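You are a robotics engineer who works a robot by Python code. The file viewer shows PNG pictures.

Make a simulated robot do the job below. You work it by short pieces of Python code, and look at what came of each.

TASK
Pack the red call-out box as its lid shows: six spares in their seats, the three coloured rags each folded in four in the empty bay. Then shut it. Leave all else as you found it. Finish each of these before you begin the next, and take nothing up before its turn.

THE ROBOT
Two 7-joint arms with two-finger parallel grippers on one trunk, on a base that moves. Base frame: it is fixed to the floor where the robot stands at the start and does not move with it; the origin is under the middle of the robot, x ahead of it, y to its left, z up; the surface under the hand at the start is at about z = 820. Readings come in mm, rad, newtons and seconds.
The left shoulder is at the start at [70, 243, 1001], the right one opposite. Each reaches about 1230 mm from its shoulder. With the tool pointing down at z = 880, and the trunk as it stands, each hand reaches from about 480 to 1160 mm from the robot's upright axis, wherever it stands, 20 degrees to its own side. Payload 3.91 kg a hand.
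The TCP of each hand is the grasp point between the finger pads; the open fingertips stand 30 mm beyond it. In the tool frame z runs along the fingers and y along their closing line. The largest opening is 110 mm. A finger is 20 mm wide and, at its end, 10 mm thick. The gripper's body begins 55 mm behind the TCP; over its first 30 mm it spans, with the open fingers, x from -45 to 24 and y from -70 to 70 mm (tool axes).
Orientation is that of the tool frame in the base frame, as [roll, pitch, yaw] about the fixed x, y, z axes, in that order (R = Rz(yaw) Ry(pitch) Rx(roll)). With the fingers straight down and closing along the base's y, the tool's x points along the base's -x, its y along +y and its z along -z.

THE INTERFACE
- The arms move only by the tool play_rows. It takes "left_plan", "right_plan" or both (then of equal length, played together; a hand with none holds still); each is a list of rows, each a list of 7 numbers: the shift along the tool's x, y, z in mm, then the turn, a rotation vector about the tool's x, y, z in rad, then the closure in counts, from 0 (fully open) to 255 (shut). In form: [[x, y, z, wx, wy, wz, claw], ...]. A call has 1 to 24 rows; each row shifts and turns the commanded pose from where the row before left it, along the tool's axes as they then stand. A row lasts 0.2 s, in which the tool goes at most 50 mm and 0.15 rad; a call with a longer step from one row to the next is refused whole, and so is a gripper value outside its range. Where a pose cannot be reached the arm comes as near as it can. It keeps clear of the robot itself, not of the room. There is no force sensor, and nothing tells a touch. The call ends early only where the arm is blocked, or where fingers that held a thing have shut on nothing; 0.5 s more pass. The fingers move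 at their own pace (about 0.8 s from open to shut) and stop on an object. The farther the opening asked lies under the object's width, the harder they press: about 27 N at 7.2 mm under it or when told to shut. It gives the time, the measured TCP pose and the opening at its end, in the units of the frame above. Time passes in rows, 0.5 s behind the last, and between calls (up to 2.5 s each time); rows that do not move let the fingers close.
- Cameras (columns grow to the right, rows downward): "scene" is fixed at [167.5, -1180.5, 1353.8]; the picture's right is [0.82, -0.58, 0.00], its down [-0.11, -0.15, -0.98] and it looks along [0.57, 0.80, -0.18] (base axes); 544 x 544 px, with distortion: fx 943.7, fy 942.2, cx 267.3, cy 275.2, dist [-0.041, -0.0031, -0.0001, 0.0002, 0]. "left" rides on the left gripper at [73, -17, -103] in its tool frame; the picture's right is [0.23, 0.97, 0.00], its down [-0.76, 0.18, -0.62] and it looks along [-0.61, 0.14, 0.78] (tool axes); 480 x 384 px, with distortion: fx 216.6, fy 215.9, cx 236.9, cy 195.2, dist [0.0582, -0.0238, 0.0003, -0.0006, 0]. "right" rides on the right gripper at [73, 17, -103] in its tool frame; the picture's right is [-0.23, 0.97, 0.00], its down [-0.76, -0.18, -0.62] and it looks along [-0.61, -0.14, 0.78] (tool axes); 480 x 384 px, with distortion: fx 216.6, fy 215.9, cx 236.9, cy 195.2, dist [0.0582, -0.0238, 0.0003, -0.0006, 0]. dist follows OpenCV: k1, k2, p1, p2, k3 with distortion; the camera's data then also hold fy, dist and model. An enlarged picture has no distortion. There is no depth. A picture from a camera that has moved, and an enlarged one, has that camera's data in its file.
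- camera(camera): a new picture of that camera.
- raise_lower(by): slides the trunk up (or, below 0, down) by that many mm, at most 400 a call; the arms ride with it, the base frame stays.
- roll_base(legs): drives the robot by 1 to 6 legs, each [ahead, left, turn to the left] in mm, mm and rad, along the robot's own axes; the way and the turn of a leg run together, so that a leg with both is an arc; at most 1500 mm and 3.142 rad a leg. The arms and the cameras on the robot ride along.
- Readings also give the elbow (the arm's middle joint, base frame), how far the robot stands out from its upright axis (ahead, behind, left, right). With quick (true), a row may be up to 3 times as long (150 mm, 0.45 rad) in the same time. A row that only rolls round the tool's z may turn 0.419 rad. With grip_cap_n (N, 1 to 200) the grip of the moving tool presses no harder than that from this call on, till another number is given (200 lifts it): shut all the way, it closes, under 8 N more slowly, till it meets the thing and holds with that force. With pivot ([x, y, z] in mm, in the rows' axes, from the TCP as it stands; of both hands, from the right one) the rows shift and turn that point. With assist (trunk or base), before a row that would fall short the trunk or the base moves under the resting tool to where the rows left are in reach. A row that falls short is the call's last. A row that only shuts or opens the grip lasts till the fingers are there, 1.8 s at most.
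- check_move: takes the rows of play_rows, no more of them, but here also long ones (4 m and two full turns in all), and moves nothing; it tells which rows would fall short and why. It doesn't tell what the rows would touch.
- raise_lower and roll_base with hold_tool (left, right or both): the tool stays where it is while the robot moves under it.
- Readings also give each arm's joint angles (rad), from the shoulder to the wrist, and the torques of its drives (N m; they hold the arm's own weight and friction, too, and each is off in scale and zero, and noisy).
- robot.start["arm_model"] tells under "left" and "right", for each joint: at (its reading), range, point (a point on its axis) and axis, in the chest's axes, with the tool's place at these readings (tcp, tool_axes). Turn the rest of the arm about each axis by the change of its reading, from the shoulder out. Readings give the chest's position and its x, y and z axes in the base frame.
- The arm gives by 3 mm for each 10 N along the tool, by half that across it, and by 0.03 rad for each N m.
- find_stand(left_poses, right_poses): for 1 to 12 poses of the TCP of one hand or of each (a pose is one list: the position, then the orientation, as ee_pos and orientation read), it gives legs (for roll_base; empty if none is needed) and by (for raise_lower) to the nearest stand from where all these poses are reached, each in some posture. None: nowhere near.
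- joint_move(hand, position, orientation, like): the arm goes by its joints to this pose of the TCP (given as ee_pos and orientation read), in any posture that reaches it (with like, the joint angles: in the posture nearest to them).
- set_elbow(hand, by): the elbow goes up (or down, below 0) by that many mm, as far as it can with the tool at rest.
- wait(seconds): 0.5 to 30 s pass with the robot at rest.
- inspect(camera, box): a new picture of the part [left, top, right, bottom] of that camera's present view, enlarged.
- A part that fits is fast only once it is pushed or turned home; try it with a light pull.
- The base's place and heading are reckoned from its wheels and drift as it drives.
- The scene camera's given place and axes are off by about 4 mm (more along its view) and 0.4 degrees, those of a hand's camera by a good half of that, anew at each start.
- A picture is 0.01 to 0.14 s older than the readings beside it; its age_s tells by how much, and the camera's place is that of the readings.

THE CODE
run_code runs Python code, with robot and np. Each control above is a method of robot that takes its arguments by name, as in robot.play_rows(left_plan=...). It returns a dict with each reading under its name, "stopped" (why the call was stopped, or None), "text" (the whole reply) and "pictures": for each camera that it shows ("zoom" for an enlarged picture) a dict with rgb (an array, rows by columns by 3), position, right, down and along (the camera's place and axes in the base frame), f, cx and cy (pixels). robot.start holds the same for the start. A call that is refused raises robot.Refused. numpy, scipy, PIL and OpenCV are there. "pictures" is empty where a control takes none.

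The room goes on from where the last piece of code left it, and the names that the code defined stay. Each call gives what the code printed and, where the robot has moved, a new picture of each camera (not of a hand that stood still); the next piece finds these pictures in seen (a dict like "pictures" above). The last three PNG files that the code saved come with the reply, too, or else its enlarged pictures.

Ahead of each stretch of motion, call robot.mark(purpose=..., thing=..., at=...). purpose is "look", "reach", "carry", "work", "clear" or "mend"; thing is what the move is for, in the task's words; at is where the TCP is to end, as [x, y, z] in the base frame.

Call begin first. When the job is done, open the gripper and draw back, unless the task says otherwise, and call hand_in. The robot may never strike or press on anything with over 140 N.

Request:
begin()

```text
The code runs in /workdir/runs/start0.
t: 0.0
left_ee_pos: [795.0, 175.3, 1126.1]
left_orientation: [3.14, -0.002, -3.142]
left_gripper_width: 110.0
left_joint angles: [2.154, 0.653, -1.805, 1.576, 2.023, -1.696, 0.899]
left_joint torques: [42.96, -11.46, 20.29, -5.62, -0.37, 0.69, -0.24]
left_elbow: [451.0, 543.0, 1242.0]
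right_ee_pos: [629.3, -502.6, 1213.7]
right_orientation: [3.142, 0.0, 3.142]
right_gripper_width: 110.0
right_joint angles: [2.784, 1.084, -2.33, 1.733, -1.04, 1.852, -2.621]
right_joint torques: [27.55, -35.1, 14.6, -8.63, -0.19, -0.71, -0.02]
right_elbow: [191.0, -708.0, 1251.0]
trunk travel left (down, up): [-446.0, 494.0]
robot x, y, heading: [-3.0, -1.5, -0.0]
stands out: [860.0, 270.0, 630.0, 800.0]
chest position: [8.3, -1.9, 999.8]
chest axes: [[1.0, 0.0, -0.0083], [0.0, 1.0, 0.0019], [0.0083, -0.0019, 1.0]]
at 0 s; pictures: scene, right, left
```

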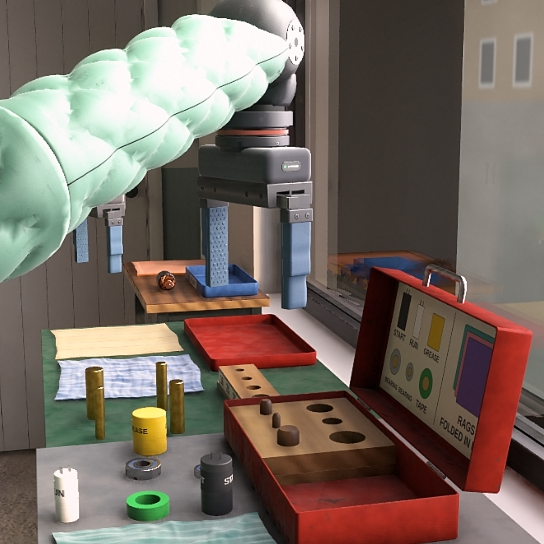

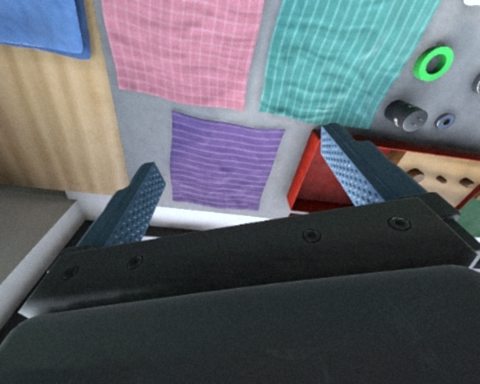

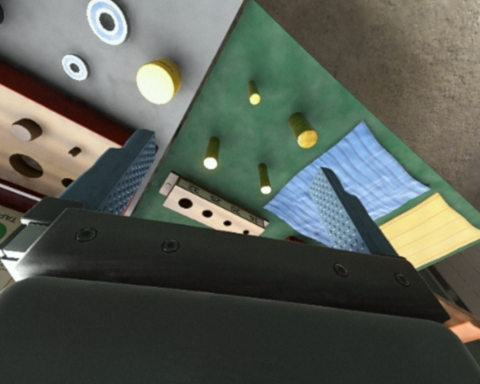

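```python
import numpy as np, cv2
from PIL import Image
print(robot.start.keys())
print(robot.start['arm_model'])
for k,p in robot.start['pictures'].items():
    print(k,{a:b for a,b in p.items() if a!='rgb'})
r=robot.inspect(camera='scene',box=[350,250,544,500])
r=robot.inspect(camera='scene',box=[210,360,470,544])
r=robot.inspect(camera='scene',box=[40,350,260,544])
```

```text
dict_keys(['stopped', 'text', 't', 'left_ee_pos', 'left_orientation', 'left_gripper_width', 'left_joint angles', 'left_joint torques', 'left_elbow', 'right_ee_pos', 'right_orientation', 'right_gripper_width', 'right_joint angles', 'right_joint torques', 'right_elbow', 'trunk travel left (down, up)', 'robot x, y, heading', 'stands out', 'chest position', 'chest axes', 'pictures', 'arm_model'])
{'left': {'at': [2.15409, 0.65328, -1.80467, 1.57656, 2.02336, -1.69629, 0.89832], 'range': [[-1.15192, 2.96706], [-0.40143, 2.56563], [-2.56563, 2.56563], [0.03491, 2.51327], [-2.86234, 2.86234], [-2.00713, 2.00713], [-3.00197, 3.00197]], 'point': [[61.7, 157.8, 0.9], [61.7, 244.4, 0.8], [168.7, 343.2, 72.4], [441.2, 544.9, 244.8], [564.3, 443.4, 283.0], [773.4, 180.0, 329.2], [774.3, 179.9, 274.2]], 'axis': [[0.0, -1.0, 0.0019], [-0.5576, 0.0016, 0.8301], [-0.6592, -0.6086, -0.4416], [0.4256, 0.1823, -0.8864], [-0.6161, 0.7758, -0.1363], [-0.7821, -0.623, -0.0102], [-0.015, 0.0024, 0.9999]], 'slides': [False, False, False, False, False, False, False], 'tcp': [776.3, 179.6, 139.3], 'tool_axes': [[-0.9999, -0.0001, -0.015], [-0.0001, 1.0, -0.0025], [0.015, -0.0024, -0.9999]]}, 'right': {'at': [2.7831, 1.08333, -2.33071, 1.73224, -1.04022, 1.85145, -2.62236], 'range': [[-1.15192, 2.96706], [-0.40143, 2.56563], [-2.56563, 2.56563], [0.03491, 2.51327], [-2.86234, 2.86234], [-2.00713, 2.00713], [-3.00197, 3.00197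]], 'point': [[61.7, -154.0, 1.5], [61.7, -240.6, 1.7], [87.8, -383.8, 73.4], [180.8, -705.3, 254.1], [324.3, -659.3, 318.6], [606.0, -497.2, 416.7], [606.9, -497.4, 361.7]], 'axis': [[0.0, -1.0, 0.0019], [0.9393, -0.0007, -0.343], [0.1606, -0.8827, 0.4416], [-0.4722, 0.3242, 0.8197], [0.8296, 0.4777, 0.289], [-0.4959, 0.8683, -0.0117], [0.0166, -0.004, -0.9999]], 'slides': [False, False, False, False, False, False, False], 'tcp': [609.1, -497.9, 226.7], 'tool_axes': [[-0.9999, 0.0002, -0.0166], [0.0003, 1.0, -0.004], [0.0166, -0.004, -0.9999]]}}
scene {'position': array([  167.5, -1180.5,  1353.8]), 'right': array([ 0.8157, -0.5785,  0.    ]), 'down': array([-0.1068, -0.1506, -0.9828]), 'along': array([ 0.5685,  0.8017, -0.1846]), 'f': 943.7, 'cx': 267.3, 'cy': 275.2, 'fy': 942.2, 'dist': array([-0.041 , -0.0031, -0.0001,  0.0002,  0.    ]), 'model': 'radial', 'age_s': 0.023}
right {'position': array([ 556.4, -484.3, 1316.5]), 'right': array([ 2.267e-01,  9.740e-01, -5.000e-04]), 'down': array([ 0.7618, -0.177 ,  0.6231]), 'along': array([ 0.6068, -0.1416, -0.7821]), 'f': 216.6, 'cx': 236.9, 'cy': 195.2, 'fy': 215.9, 'dist': array([ 0.0582, -0.0238,  0.0003, -0.0006,  0.    ]), 'model': 'radial', 'age_s': 0.025}
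left {'position': array([ 721.6,  157.3, 1228.4]), 'right': array([-0.2281,  0.9736,  0.0013]), 'down': array([0.7627, 0.1777, 0.6219]), 'along': array([ 0.6053,  0.1428, -0.7831]), 'f': 216.6, 'cx': 236.9, 'cy': 195.2, 'fy': 215.9, 'dist': array([ 0.0582, -0.0238,  0.0003, -0.0006,  0.    ]), 'model': 'radial', 'age_s': 0.035}
at 0 s; pictures: 002_zoom.png, 003_zoom.png, 004_zoom.png
```

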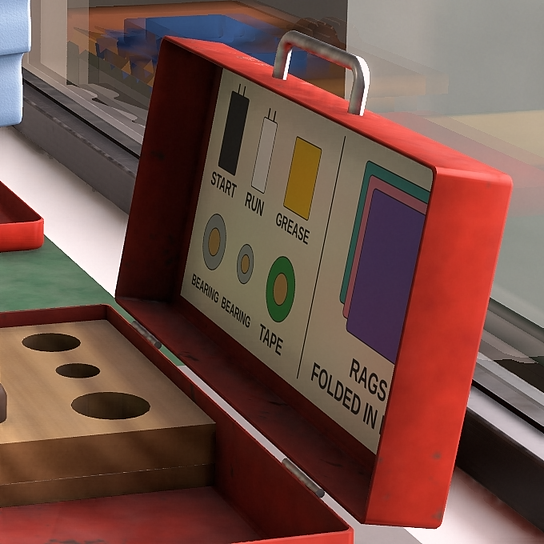

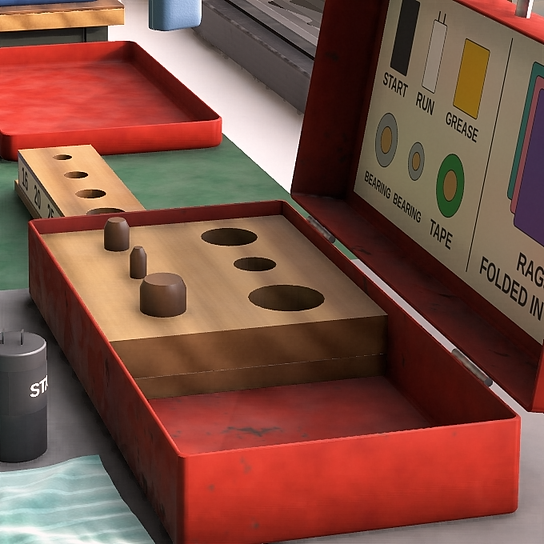

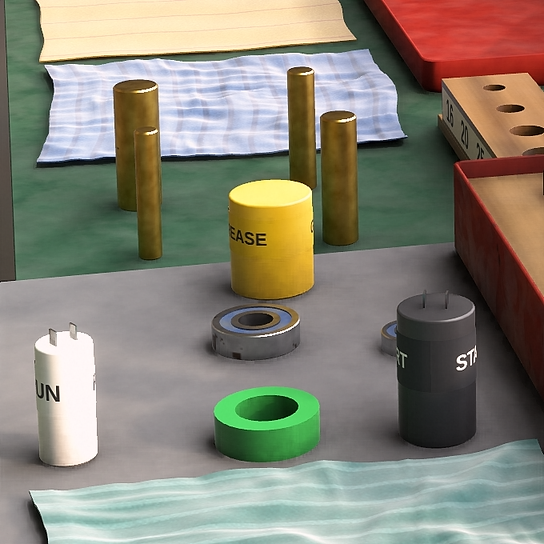

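```python
r=robot.inspect(camera='right',box=[80,0,480,230])
r=robot.inspect(camera='left',box=[0,0,260,230])
r=robot.inspect(camera='right',box=[0,0,280,230])
for k in r['pictures']: print(k,{a:b for a,b in r['pictures'][k].items() if a!='rgb'}, r['pictures'][k]['rgb'].shape)
print(r['text'])
```

```text
zoom {'position': array([ 556.4, -484.3, 1316.5]), 'right': array([ 2.267e-01,  9.740e-01, -5.000e-04]), 'down': array([ 0.7618, -0.177 ,  0.6231]), 'along': array([ 0.6068, -0.1416, -0.7821]), 'f': 368.0, 'cx': 399.6, 'cy': 324.8, 'age_s': 0.025} (384, 480, 3)
1.70 times; it has an f, cx and cy of its own
at 0 s; pictures: 005_zoom.png, 006_zoom.png, 007_zoom.png
```

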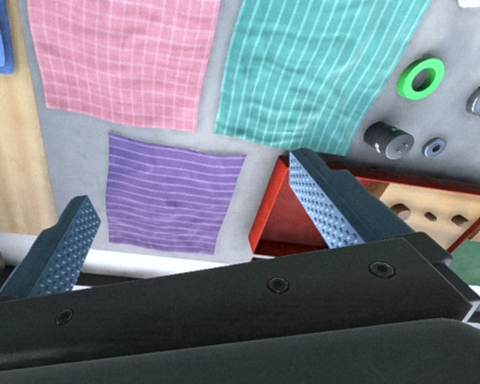

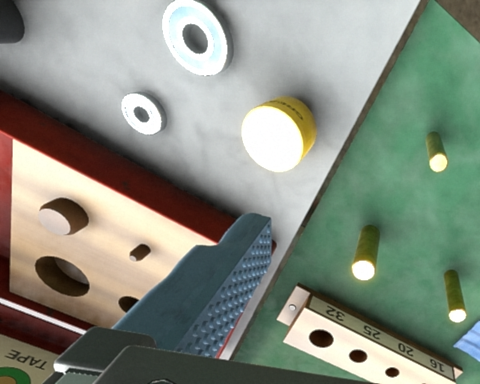

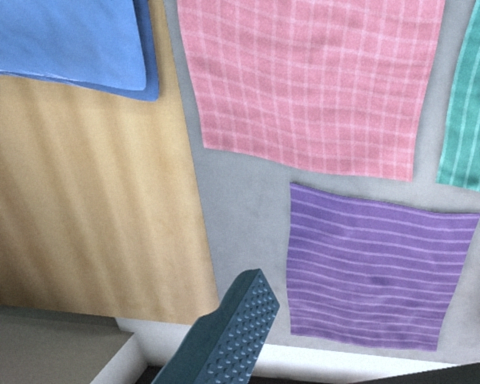

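```python
from scipy.spatial.transform import Rotation as Rot
def camR(p): return np.stack([p['right'],p['down'],p['along']],1)
def camK(p): return np.array([[p['f'],0,p['cx']],[0,p.get('fy',p['f']),p['cy']],[0,0,1.]])
def camD(p): return np.array(p.get('dist',np.zeros(5)),float)
def orthoR(p):
    U,S,Vt=np.linalg.svd(camR(p)); return U@Vt
def proj(p,X):
    X=np.atleast_2d(np.array(X,float)); Xc=(X-p['position'])@orthoR(p)
    x=Xc[:,0]/Xc[:,2]; y=Xc[:,1]/Xc[:,2]; k1,k2,p1,p2,k3=camD(p); r2=x*x+y*y
    s=1+k1*r2+k2*r2**2+k3*r2**3
    xd=x*s+2*p1*x*y+p2*(r2+2*x*x); yd=y*s+p1*(r2+2*y*y)+2*p2*x*y
    uv=np.stack([p['f']*xd+p['cx'],p.get('fy',p['f'])*yd+p['cy']],1)
    uv[(Xc[:,2]<=0)|(r2>3.2)]=-1e4
    return uv
def ray(p,uv):
    uv=np.atleast_2d(np.array(uv,float))
    n=cv2.undistortPointsIter(uv.reshape(-1,1,2),camK(p),camD(p),None,None,(cv2.TERM_CRITERIA_COUNT|cv2.TERM_CRITERIA_EPS,50,1e-9)).reshape(-1,2)
    d=np.c_[n,np.ones(len(n))]@orthoR(p).T
    return d/np.linalg.norm(d,axis=1,keepdims=True)
def bp(p,uv,z):
    d=ray(p,uv); t=(z-p['position'][2])/d[:,2]
    return p['position']+d*t[:,None]
def tri(obs):
    A=np.zeros((3,3));b=np.zeros(3)
    for p,uv in obs:
        d=ray(p,uv)[0]; M=np.eye(3)-np.outer(d,d); A+=M; b+=M@p['position']
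    X=np.linalg.solve(A,b)
    return X,[np.round(proj(p,X)[0]-np.array(uv),1) for p,uv in obs]
def ortho(p,z,xr,yr,s=1.0,grid=50):
    # image: up = +x, left = +y ; s px per mm
    W=int((yr[1]-yr[0])*s);H=int((xr[1]-xr[0])*s)
    jj,ii=np.meshgrid(np.arange(W),np.arange(H))
    X=np.stack([xr[1]-ii/s,yr[1]-jj/s,np.full(ii.shape,z)],-1).reshape(-1,3)
    uv=proj(p,X).reshape(H,W,2).astype(np.float32)
    im=cv2.remap(np.ascontiguousarray(p['rgb']),uv[...,0],uv[...,1],cv2.INTER_CUBIC)
    if grid:
        for x in np.arange(np.ceil(xr[0]/grid)*grid,xr[1],grid):
            i=int(round((xr[1]-x)*s)); ov=im.copy(); cv2.line(ov,(0,i),(W,i),(255,255,0),1); im=cv2.addWeighted(ov,.35,im,.65,0); cv2.putText(im,str(int(x)),(2,i-2),0,.38,(255,255,255),1)
        for y in np.arange(np.ceil(yr[0]/grid)*grid,yr[1],grid):
            j=int(round((yr[1]-y)*s)); ov=im.copy(); cv2.line(ov,(j,0),(j,H),(255,255,0),1); im=cv2.addWeighted(ov,.35,im,.65,0); cv2.putText(im,str(int(y)),(j+2,12),0,.38,(255,255,255),1)
    return im
def save(im,n): Image.fromarray(im).save(n)
S0=robot.start['pictures']
save(ortho(S0['right'],820,(450,1250),(-1000,100),1.0),'o1.png')
save(ortho(S0['left'],820,(450,1250),(-400,700),1.0),'o2.png')
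save(ortho(S0['scene'],820,(450,1250),(-500,600),1.0),'o3.png')
```

```text
at 0 s; pictures: o1.png, o2.png, o3.png
```

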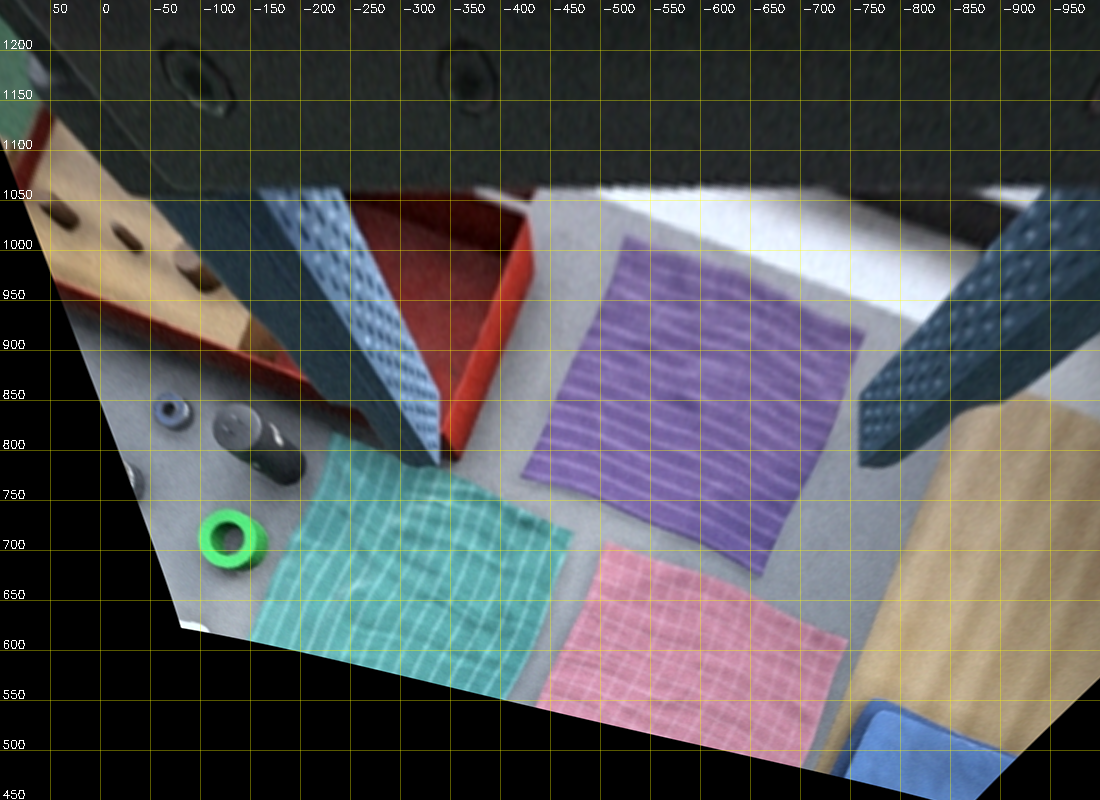

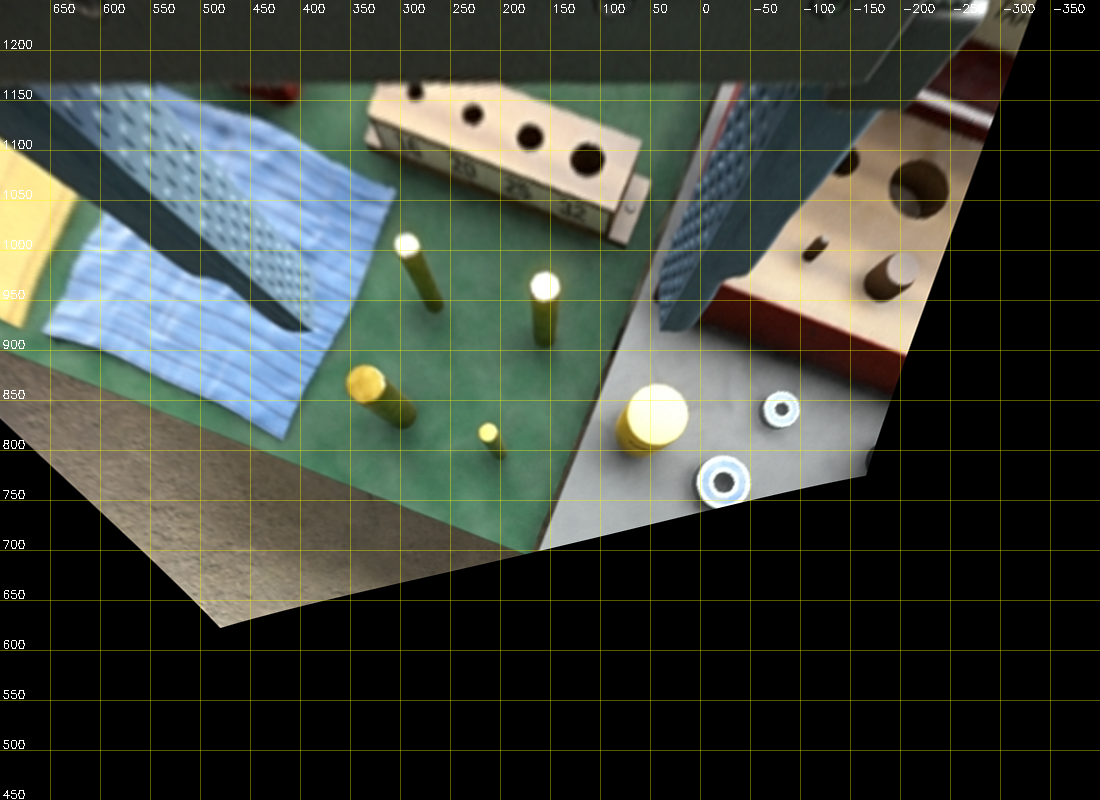

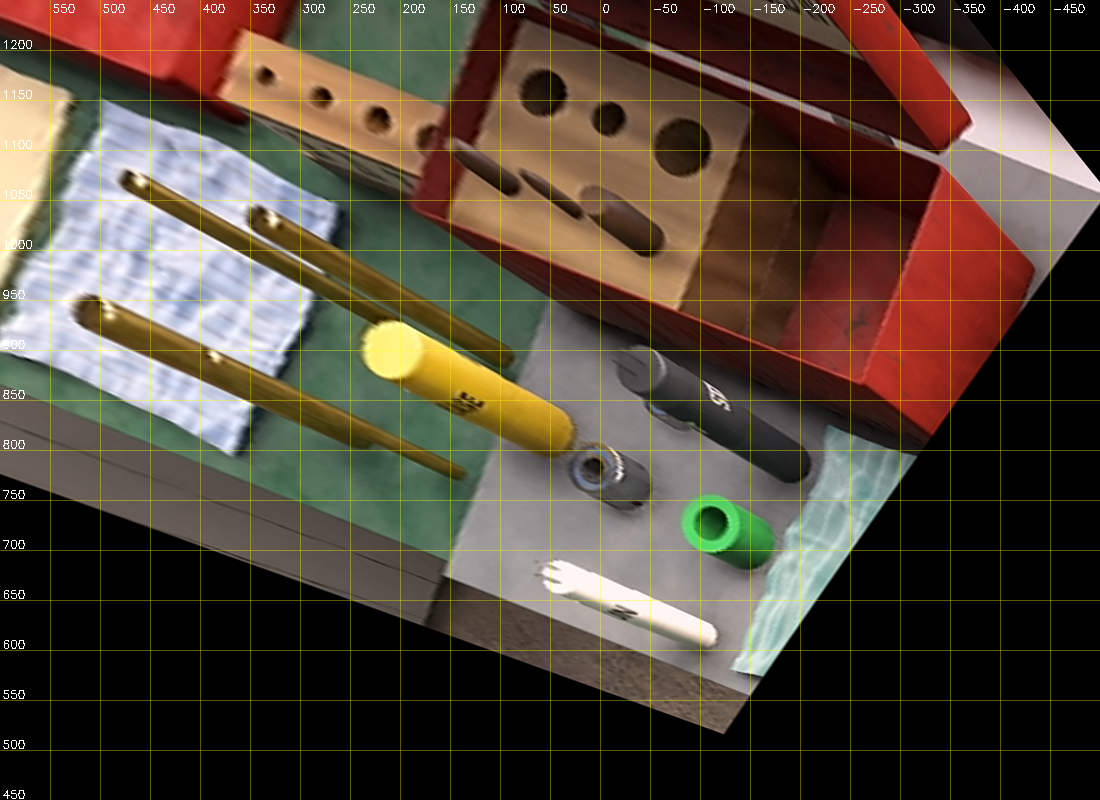

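```python
def zoom(cam,box):
    return robot.inspect(camera=cam,box=[int(b) for b in box])['pictures']['zoom']
Z={}
Z['s_seats']=zoom('scene',[250,375,380,505])
Z['s_a']=zoom('scene',[115,400,245,530])
Z['s_b']=zoom('scene',[35,440,135,540])
for k in Z: print(k,Z[k]['f'],Z[k]['cx'],Z[k]['cy'],Z[k]['rgb'].shape)
def up(im,s=2): return cv2.resize(im,None,fx=s,fy=s,interpolation=cv2.INTER_CUBIC)
save(up(Z['s_seats']['rgb']),'a.png');save(up(Z['s_a']['rgb']),'b.png');save(up(Z['s_b']['rgb']),'c.png')
```

```text
s_seats 3923.5 73.0 -416.1 (544, 544, 3)
s_a 3911.1 635.1 -518.4 (544, 544, 3)
s_b 5064.2 1254.7 -887.9 (544, 544, 3)
at 0 s; pictures: a.png, b.png, c.png
```

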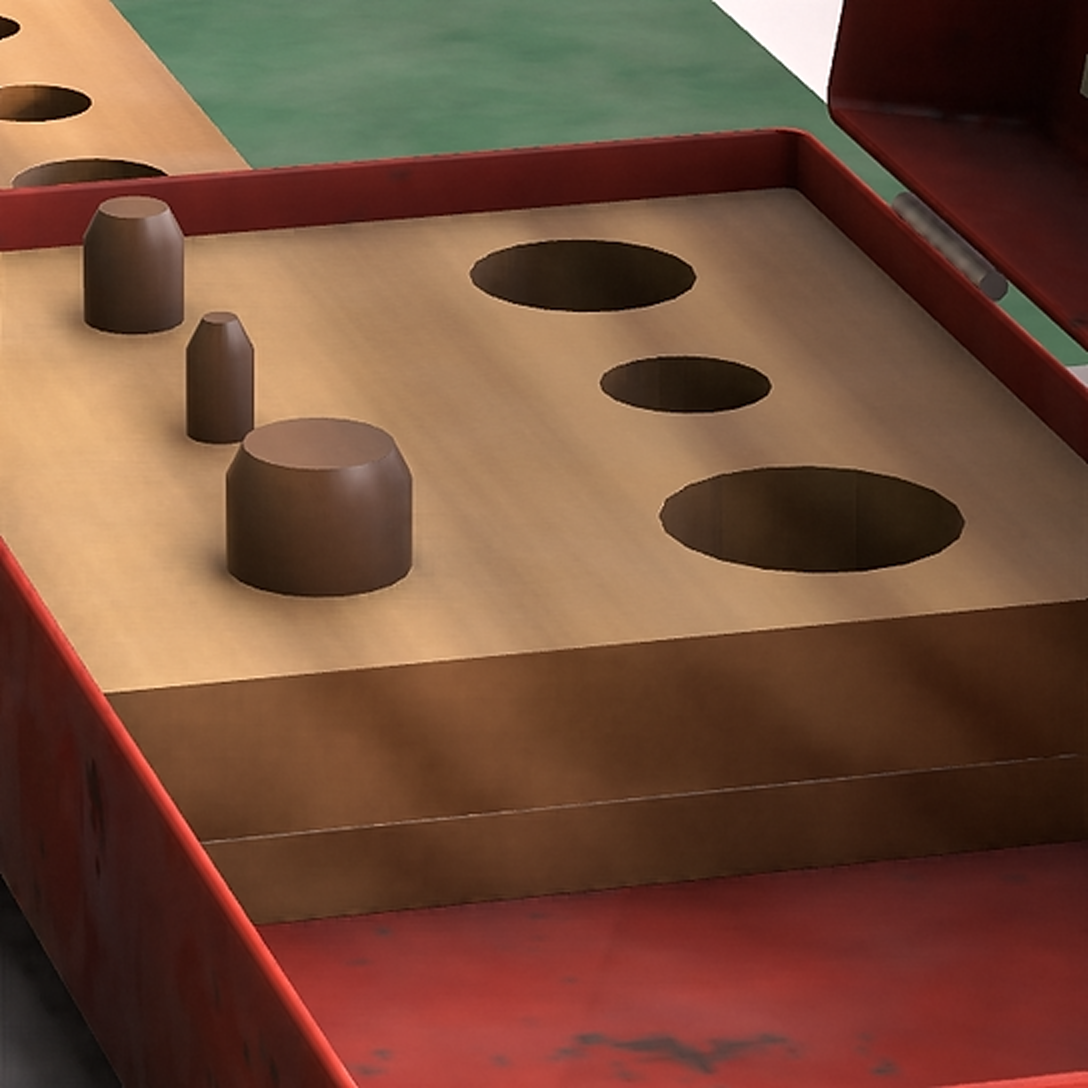

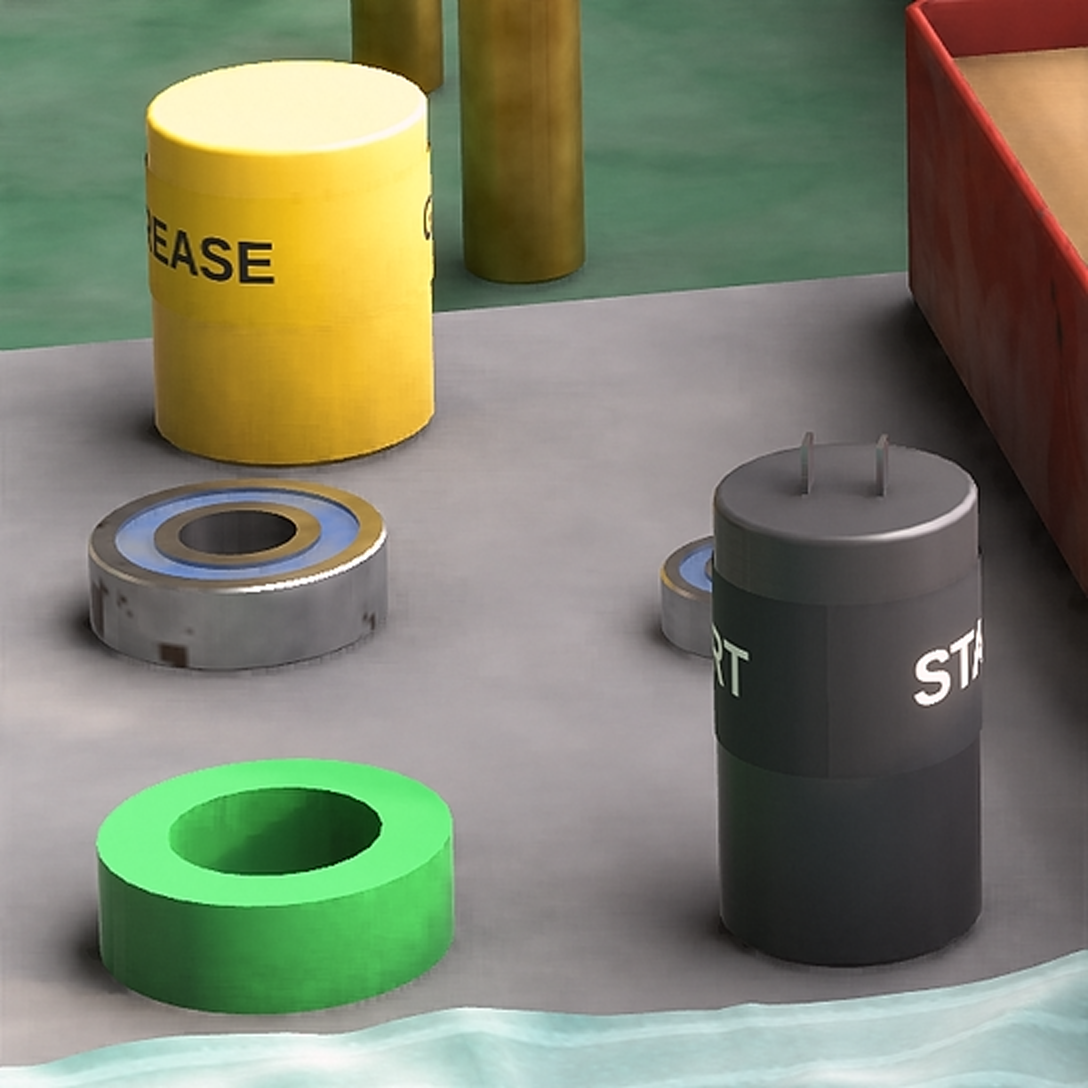

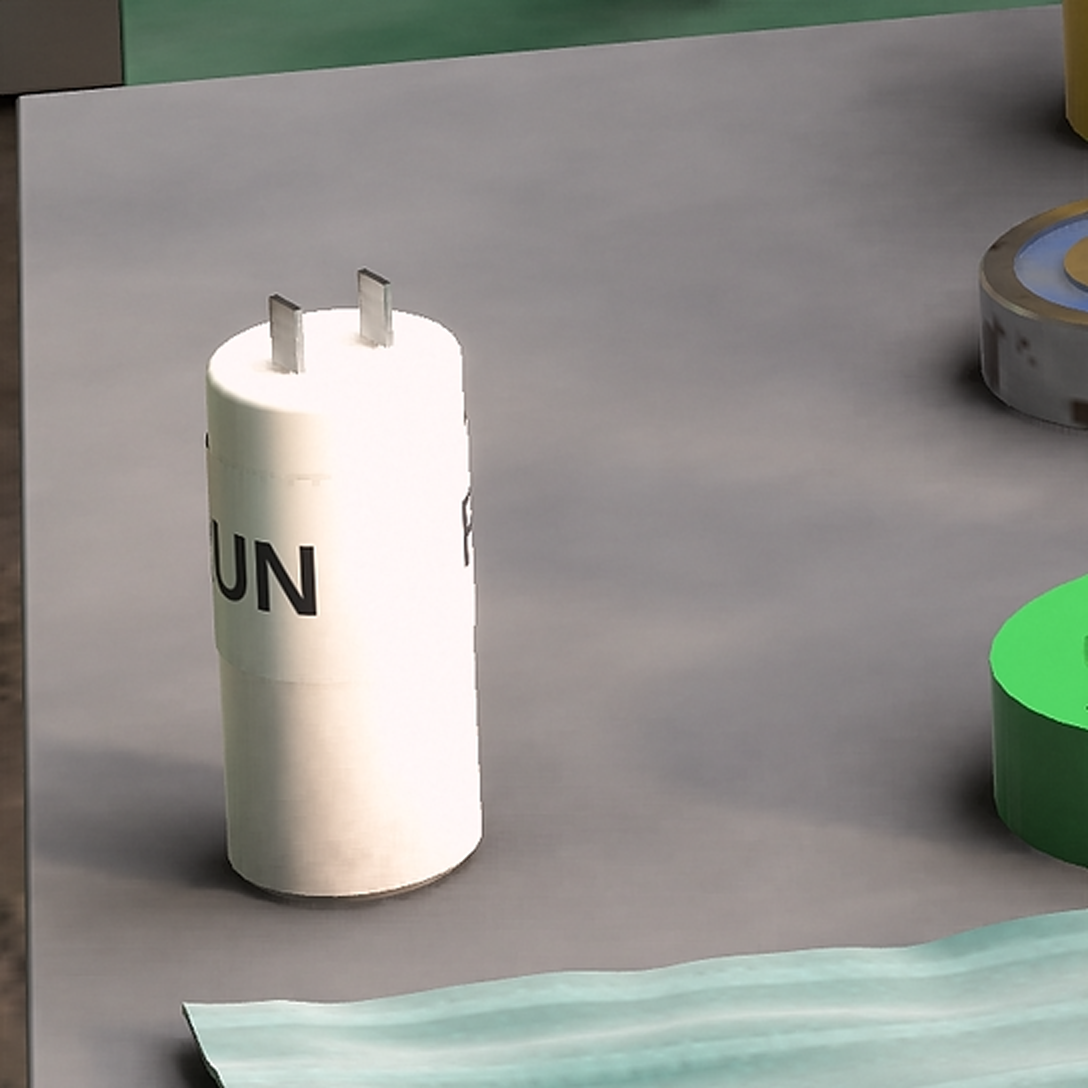

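```python
Z['l_a']=zoom('left',[50,0,190,112])
Z['l_b']=zoom('left',[0,100,120,200])
Z['r_a']=zoom('right',[370,35,480,135])
save(up(Z['l_a']['rgb']),'a.png');save(up(Z['l_b']['rgb']),'b.png');save(up(Z['r_a']['rgb']),'c.png')
```

```text
at 0 s; pictures: a.png, b.png, c.png
```

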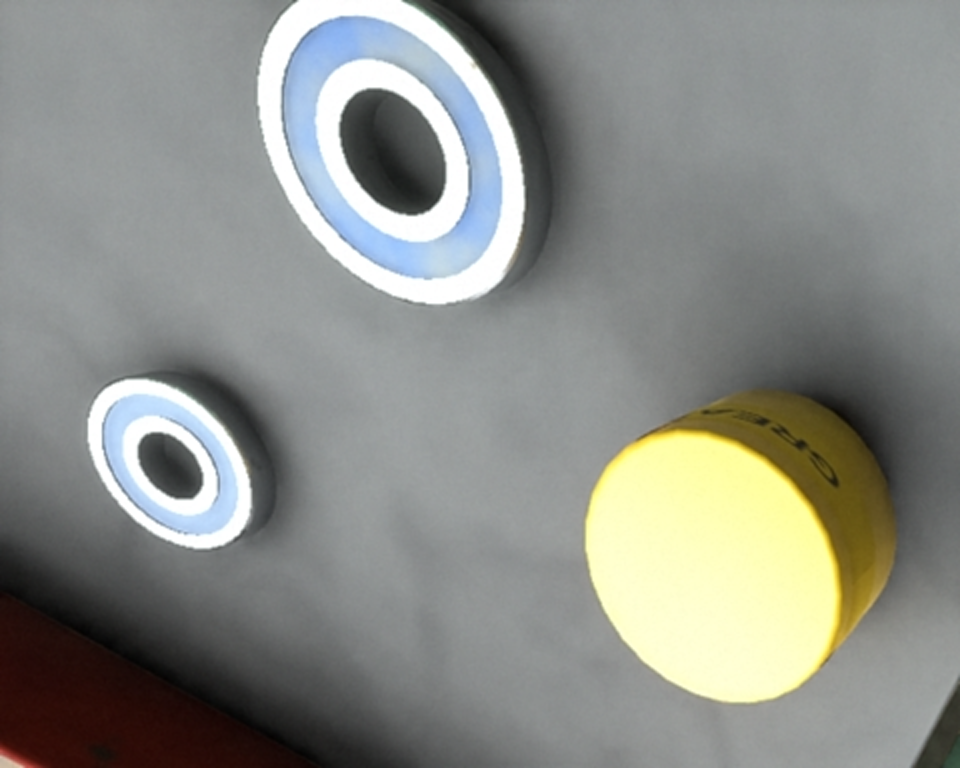

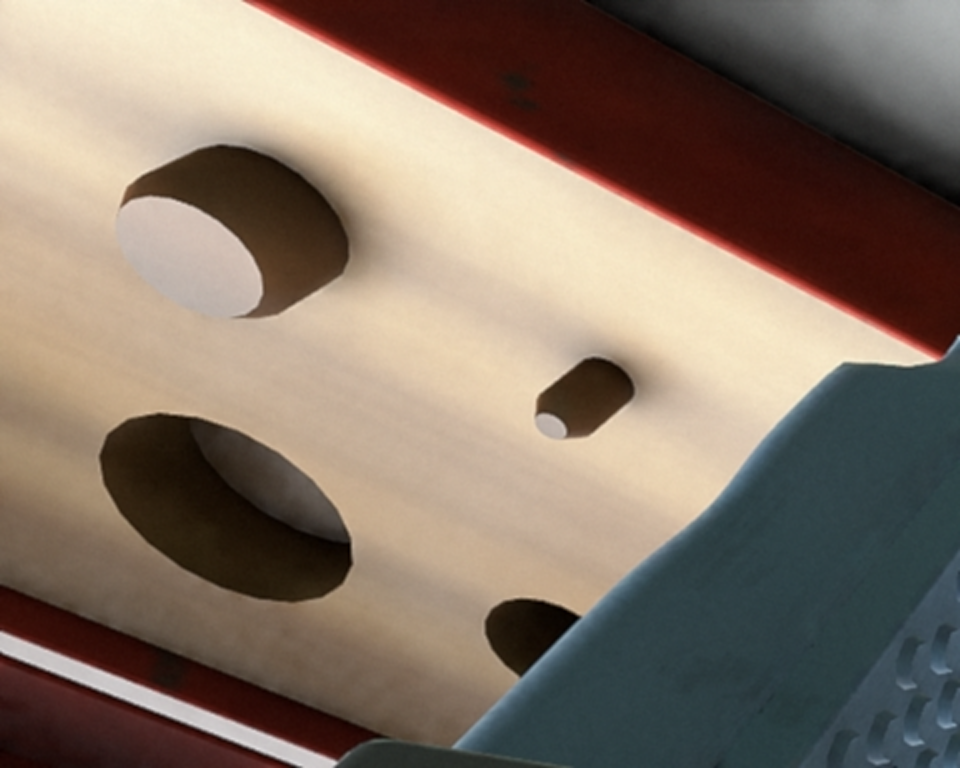

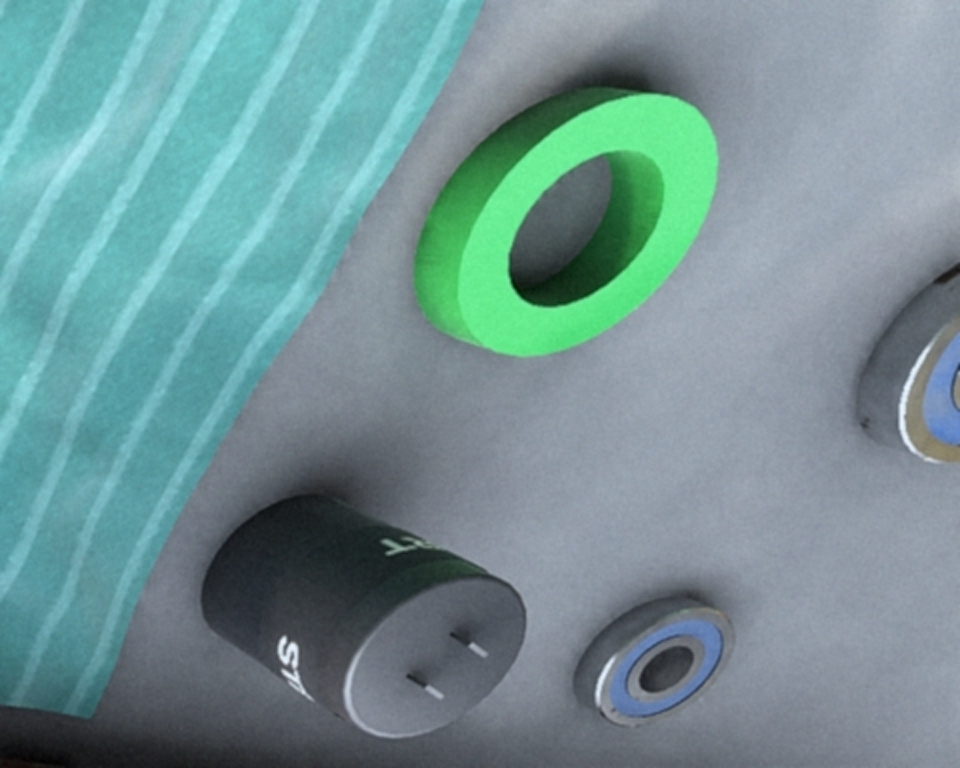

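```python
def h(u,v,s=2): return ((u+.5)/s-.5,(v+.5)/s-.5)
T={}
def tr(name,obs):
    X,res=tri([(Z[k],h(*uv)) for k,uv in obs]); T[name]=X; print(name,X.round(1),res)
tr('grease_top',[('s_a',(288,108)),('l_a',(712,566))])
tr('bigb_top',[('s_a',(238,533)),('l_a',(393,151))])
tr('smallb_top',[('r_a',(667,669)),('l_a',(170,465))])
tr('tape_top',[('s_a',(275,831)),('r_a',(587,229))])
tr('start_top',[('s_a',(846,494)),('r_a',(436,656))])
tr('pegT_top',[('s_seats',(319,444)),('l_b',(190,257))])
tr('pegS_top',[('s_seats',(220,318)),('l_b',(551,425))])
tr('holeG',[('s_seats',(812,519)),('l_b',(227,507))])
def dia(k,a,b,z):
    P=bp(Z[k],[h(*a),h(*b)],z); return P.mean(0).round(1),np.linalg.norm(P[0]-P[1]).round(1)
print('grease',dia('s_a',(147,115),(428,101),T['grease_top'][2]))
print('bigb',dia('s_a',(88,545),(387,528),T['bigb_top'][2]),dia('s_a',(178,536),(298,530),T['bigb_top'][2]))
print('tape',dia('s_a',(97,840),(454,822),T['tape_top'][2]),dia('s_a',(168,836),(382,826),T['tape_top'][2]))
print('start',dia('s_a',(714,498),(979,490),T['start_top'][2]))
zb=T['holeG'][2]
print('holes',dia('s_seats',(660,516),(965,522),zb),dia('s_seats',(600,383),(772,385),zb),dia('s_seats',(470,274),(697,277),zb))
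print('pegs base',dia('s_seats',(226,564),(413,564),zb),dia('s_seats',(187,432),(255,432),zb),dia('s_seats',(84,318),(184,318),zb))
print('run base',dia('s_b',(229,855),(483,828),820))
print('grease base',dia('s_a',(155,420),(435,406),820))
print('start base',dia('s_a',(720,918),(983,910),820))
print('tape base',dia('s_a',(101,948),(454,930),820))
```

```text
grease_top [820.4  58.  876.3] [array([-3.7,  1.6]), array([-1.6,  3.3])]
bigb_top [768.  -18.9 830.6] [array([-3.7,  1.3]), array([-1.2,  3.3])]
smallb_top [837.8 -75.2 829.6] [array([-0.3,  1.3]), array([ 0.3, -1.6])]
tape_top [ 710.4 -137.1  833.6] [array([-8.6, -0.3]), array([-4.8,  5.9])]
start_top [ 789.8 -182.2  885.9] [array([-7.9,  1.3]), array([-3.3,  4.9])]
pegT_top [ 939.5 -143.6  886.7] [array([ 0.1, -0.1]), array([ 0.1, -0.1])]
pegS_top [965.1 -78.9 886.2] [array([ 0.1, -0.1]), array([ 0.1, -0.1])]
holeG [1023.  -176.6  865.1] [array([-0.1,  0.1]), array([-0. ,  0.1])]
grease (array([822.4,  58.9, 876.3]), np.float64(51.9))
bigb (array([768.9, -20.1, 830.6]), np.float64(51.9)) (array([769.7, -18.7, 830.6]), np.float64(20.8))
tape (array([ 712.6, -139. ,  833.6]), np.float64(56.2)) (array([ 712.5, -138.9,  833.6]), np.float64(33.7))
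start (array([ 792.5, -182.8,  885.9]), np.float64(42.0))
holes (array([1023.1, -176.6,  865.1]), np.float64(53.5)) (array([1049.7, -109. ,  865.1]), np.float64(31.7)) (array([1072.9,  -49.4,  865.1]), np.float64(43.7))
pegs base (array([ 939.2, -144.1,  865.1]), np.float64(32.4)) (array([964.4, -80.2, 865.1]), np.float64(12.4)) (array([987.8, -19.6, 865.1]), np.float64(19.0))
run base (array([ 614.8, -102.3,  820. ]), np.float64(29.9))
grease base (array([818.2,  50.9, 820. ]), np.float64(51.7))
start base (array([ 786.5, -192.6,  820. ]), np.float64(41.7))
tape base (array([ 707.8, -148.1,  820. ]), np.float64(55.2))
at 0 s; pictures: none, as the robot has not moved
```

```python
Z['s_box']=zoom('scene',[215,290,469,544])
Z['s_lid']=zoom('scene',[340,255,544,505])
Z['s_hd']=zoom('scene',[405,250,495,340])
save(up(Z['s_box']['rgb']),'a.png');save(up(Z['s_lid']['rgb']),'b.png');save(up(Z['s_hd']['rgb']),'c.png')
```

```text
at 0 s; pictures: a.png, b.png, c.png
```

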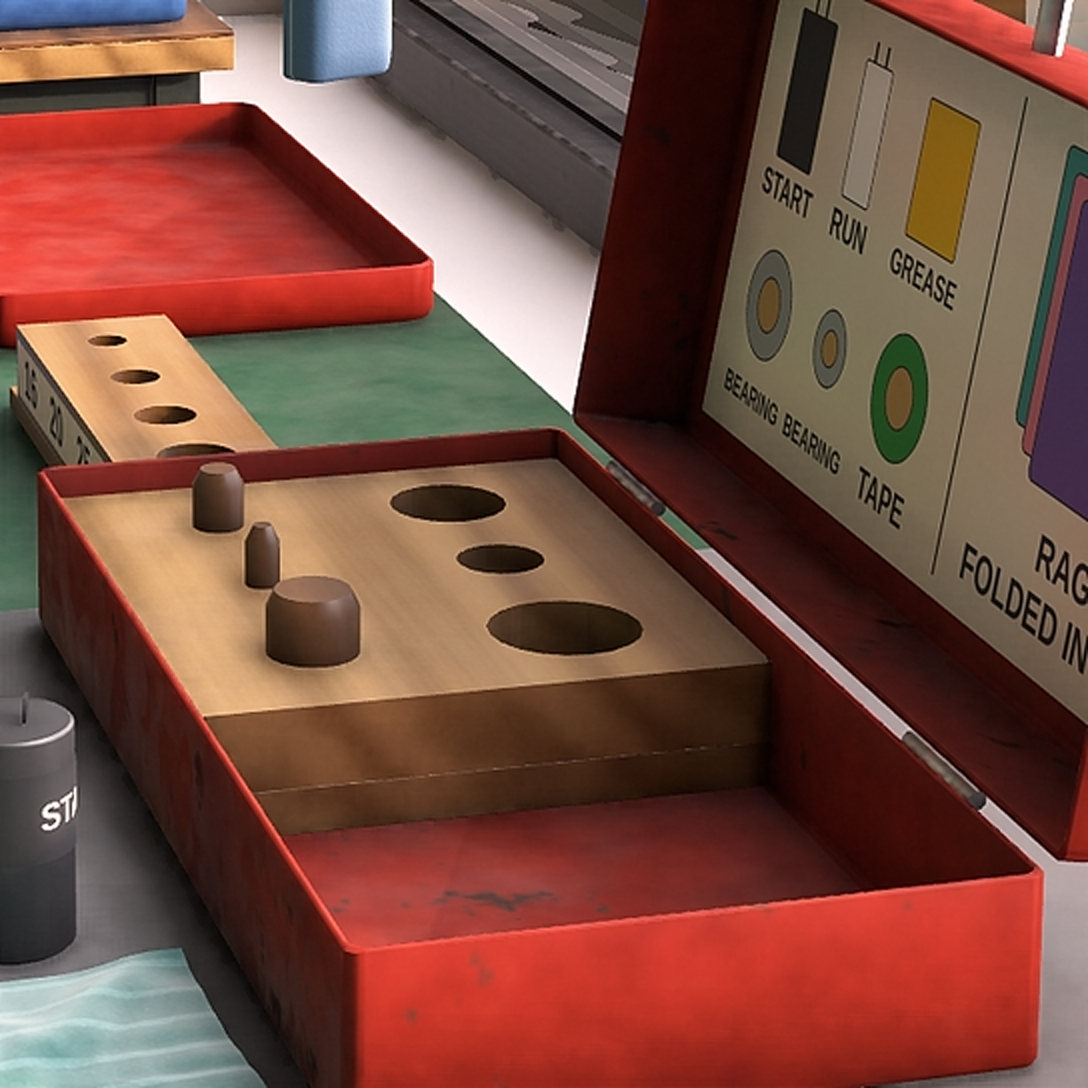

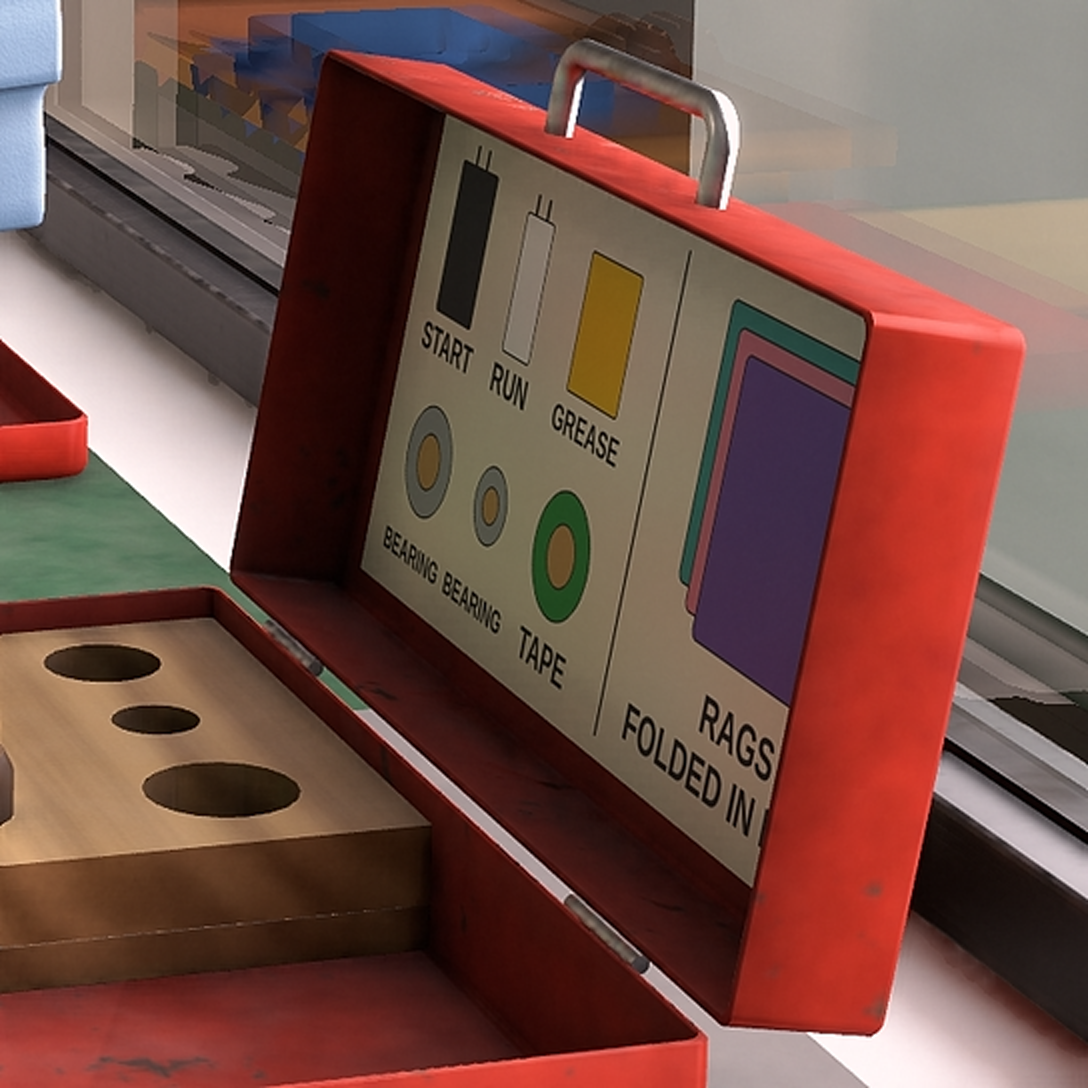

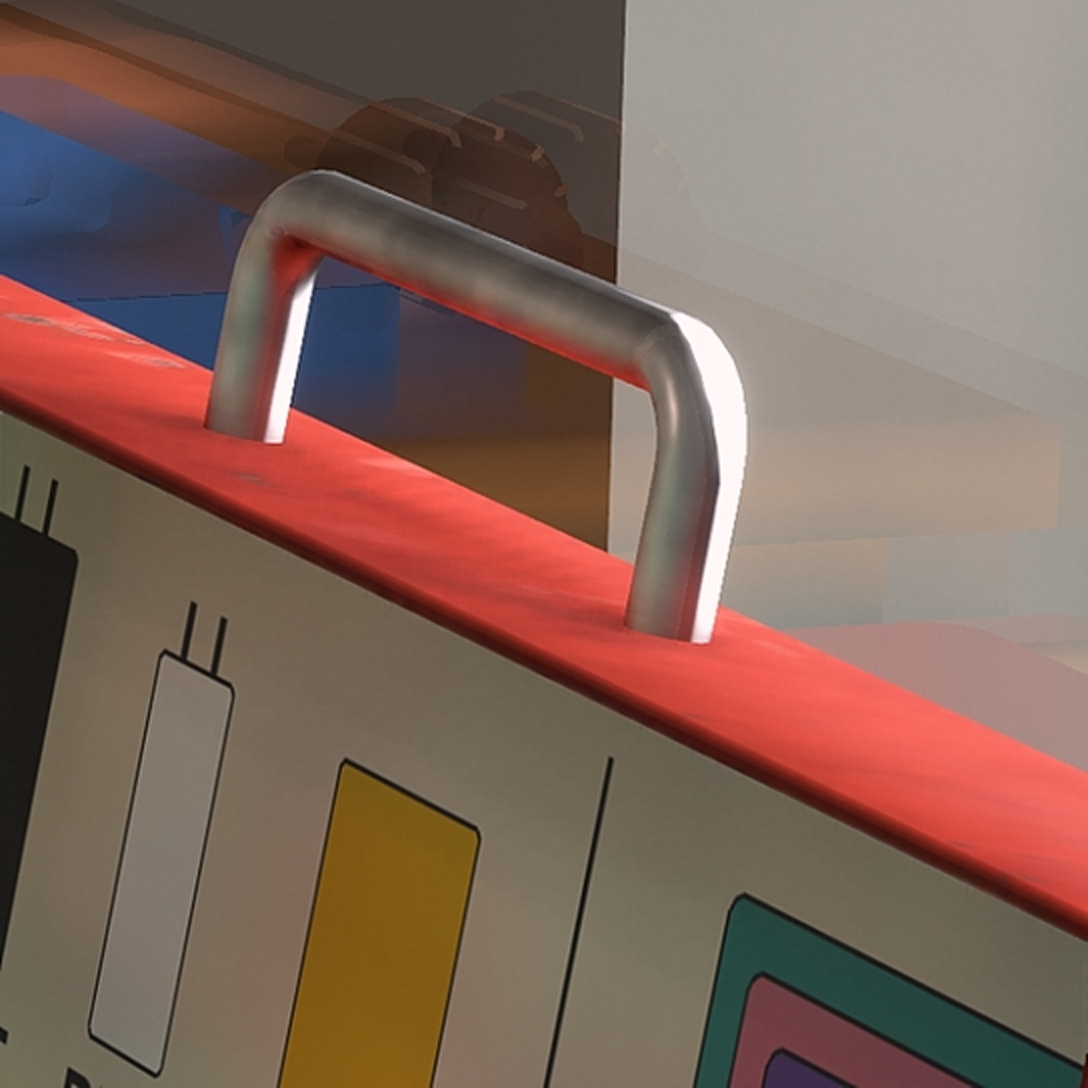

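```python
p=Z['s_box']
rim=bp(p,[h(38,470),h(560,428),h(1043,870),h(350,955)],877)
print(rim.round(1))
for i in range(4):
    d=rim[(i+1)%4]-rim[i]; print(np.linalg.norm(d).round(1),np.degrees(np.arctan2(d[1],d[0])).round(2))
hs=bp(Z['s_seats'],[h(812,519),h(583,275)],865); d=hs[1]-hs[0]; print('holes dir',np.degrees(np.arctan2(d[1],d[0])))
TH=np.radians(-21.3)
Rt=Rot.from_euler('z',TH).as_matrix()
def toT(X): return np.array(X,float)@Rt
def toB(X): return np.array(X,float)@Rt.T
print('rim T',toT(rim).round(1))
print('block',toT(bp(p,[h(558,458),h(770,660),h(205,717)],865)).round(1))
for k in T: print(k,toT(T[k]).round(1))
def bpl(p,uv,n,c):
    d=ray(p,uv); t=(c-p['position']@n)/(d@n); return p['position']+d*t[:,None]
vb=toT(bp(p,[h(770,660)],865))[0]
print('bay floor',toT(bpl(p,[h(768,785),h(768,745)],Rt[:,1],vb[1])).round(1))
vr=toT(rim[2])[1]
print('box bottom',toT(bpl(p,[h(1036,1062)],Rt[:,1],vr)).round(1))
print('lid right side',toT(bpl(Z['s_lid'],[h(730,1027),h(880,1035),h(1024,335),h(872,315)],Rt[:,1],vr)).round(1))
vl=toT(rim[1])[1]
print('lid left side',toT(bpl(Z['s_lid'],[h(230,575),h(328,54)],Rt[:,1],vl)).round(1))
vm=(vl+vr)/2
print('handle',toT(bpl(Z['s_hd'],[h(480,280)],Rt[:,1],vm)).round(1))
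pr=S0['right']
for n,uv in dict(purple=[(172,110),(285,129),(259,210),(173,204)],pink=[(119,89),(245,110)],teal=[(259,111),(367,129)]).items():
    print(n,toT(bp(pr,uv,818)).round(0).tolist())
print(toT(bp(Z['s_b'],[h(183,1003),h(20,97),h(28,1080)],818)).round(0))
```

```text
[[ 948.9   43.   877. ]
 [1142.9  -30.9  877. ]
 [ 987.1 -431.7  877. ]
 [ 790.5 -361.3  877. ]]
207.7 -20.86
430.0 -111.25
208.8 160.31
434.2 68.61
holes dir 68.62235522254406
rim T [[ 868.4  384.7  877. ]
 [1076.1  386.3  877. ]
 [1076.4  -43.6  877. ]
 [ 867.7  -49.5  877. ]]
block [[1075.3  385.9  865. ]
 [1074.5  161.5  865. ]
 [ 877.7  158.   865. ]]
grease_top [743.3 352.1 876.3]
bigb_top [722.4 261.3 830.6]
smallb_top [807.9 234.3 829.6]
tape_top [711.7 130.3 833.6]
start_top [802.1 117.2 885.9]
pegT_top [927.4 207.5 886.7]
pegS_top [927.9 277.1 886.2]
holeG [1017.3  207.   865.1]
bay floor [[1074.9  161.5  820.3]
 [1074.5  161.5  834.7]]
box bottom [[1076.7  -43.6  817.7]]
lid right side [[1083.4  -43.6  878.8]
 [1130.5  -43.6  871.4]
 [1164.4  -43.6 1075.8]
 [1117.4  -43.6 1084.3]]
lid left side [[1081.5  386.3  881.2]
 [1117.   386.3 1082.8]]
handle [[1146.3  171.4 1110.6]]
purple [[868.0, -370.0, 818.0], [874.0, -109.0, 818.0], [1136.0, -116.0, 818.0], [1149.0, -379.0, 818.0]]
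pink [[842.0, -476.0, 818.0], [844.0, -210.0, 818.0]]
teal [[842.0, -178.0, 818.0], [849.0, 79.0, 818.0]]
[[589.  94. 818.]
 [573. 394. 818.]
 [571.  78. 818.]]
at 0 s; pictures: none, as the robot has not moved
```

```python
AM=robot.start['arm_model']
def fk(hand,q):
    m=AM[hand]; R=np.eye(3); t=np.zeros(3); pts=[];axs=[]
    for i in range(7):
        a=np.array(m['axis'][i]);a/=np.linalg.norm(a);c=np.array(m['point'][i])
        pts.append(R@c+t);axs.append(R@a)
        Ri=Rot.from_rotvec(a*(q[i]-m['at'][i])).as_matrix()
        t=R@(c-Ri@c)+t; R=R@Ri
    return R@np.array(m['tcp'])+t, R@np.array(m['tool_axes']).T, np.array(pts),np.array(axs)
for hd in ['left','right']:
    P,R_,pts,axs=fk(hd,AM[hd]['at']); print(hd,np.linalg.norm(pts[3]-pts[1]),np.linalg.norm(pts[5]-pts[3]),np.linalg.norm(P-pts[5]))
Rdown=np.array([[-1,0,0],[0,1,0],[0,0,-1.]])
def RT(yaw=0,tilt_u=0,tilt_v=0):
    # tool orientation in base; yaw about z in bench frame; tilt_u: fingers lean toward +u ; tilt_v: toward +v  (degrees)
    return Rt@Rot.from_euler('y',-np.radians(tilt_u)).as_matrix()@Rot.from_euler('x',np.radians(tilt_v)).as_matrix()@Rot.from_euler('z',np.radians(yaw)).as_matrix()@Rdown
def pose(uvz,R): return list(map(float,toB(uvz)))+list(map(float,Rot.from_matrix(R).as_euler('xyz')))
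L=[pose(x,RT()) for x in [(611,128,890),(743,352,890),(1018,345,910),(1018,207,950)]]+[pose(x,RT(-90)) for x in [(595,65,850),(830,65,850),(595,-235,850),(830,-235,850),(1120,-130,850)]]
Rr=[pose(x,RT(-90)) for x in [(595,-165,850),(830,-165,850),(595,-460,850),(830,-460,850),(1120,-360,850)]]
print(robot.find_stand(left_poses=L,right_poses=Rr))
print(robot.find_stand(left_poses=L[:4]))
```

```text
left 542.0853253870649 500.6318108150939 189.9225631672024
right 542.0670253760137 500.5391193503261 190.02657708857464
{'stopped': None, 'text': 'legs: [[300.0, -150.0, 0.0], [0.0, 0.0, -0.524]]\nby: -300.0', 'legs': [[300.0, -150.0, 0.0], [0.0, 0.0, -0.524]], 'by': -300.0, 'pictures': {}}
{'stopped': None, 'text': 'legs: [[225.0, -75.0, 0.0]]\nby: 0.0', 'legs': [[225.0, -75.0, 0.0]], 'by': 0.0, 'pictures': {}}
at 0 s; pictures: scene
```

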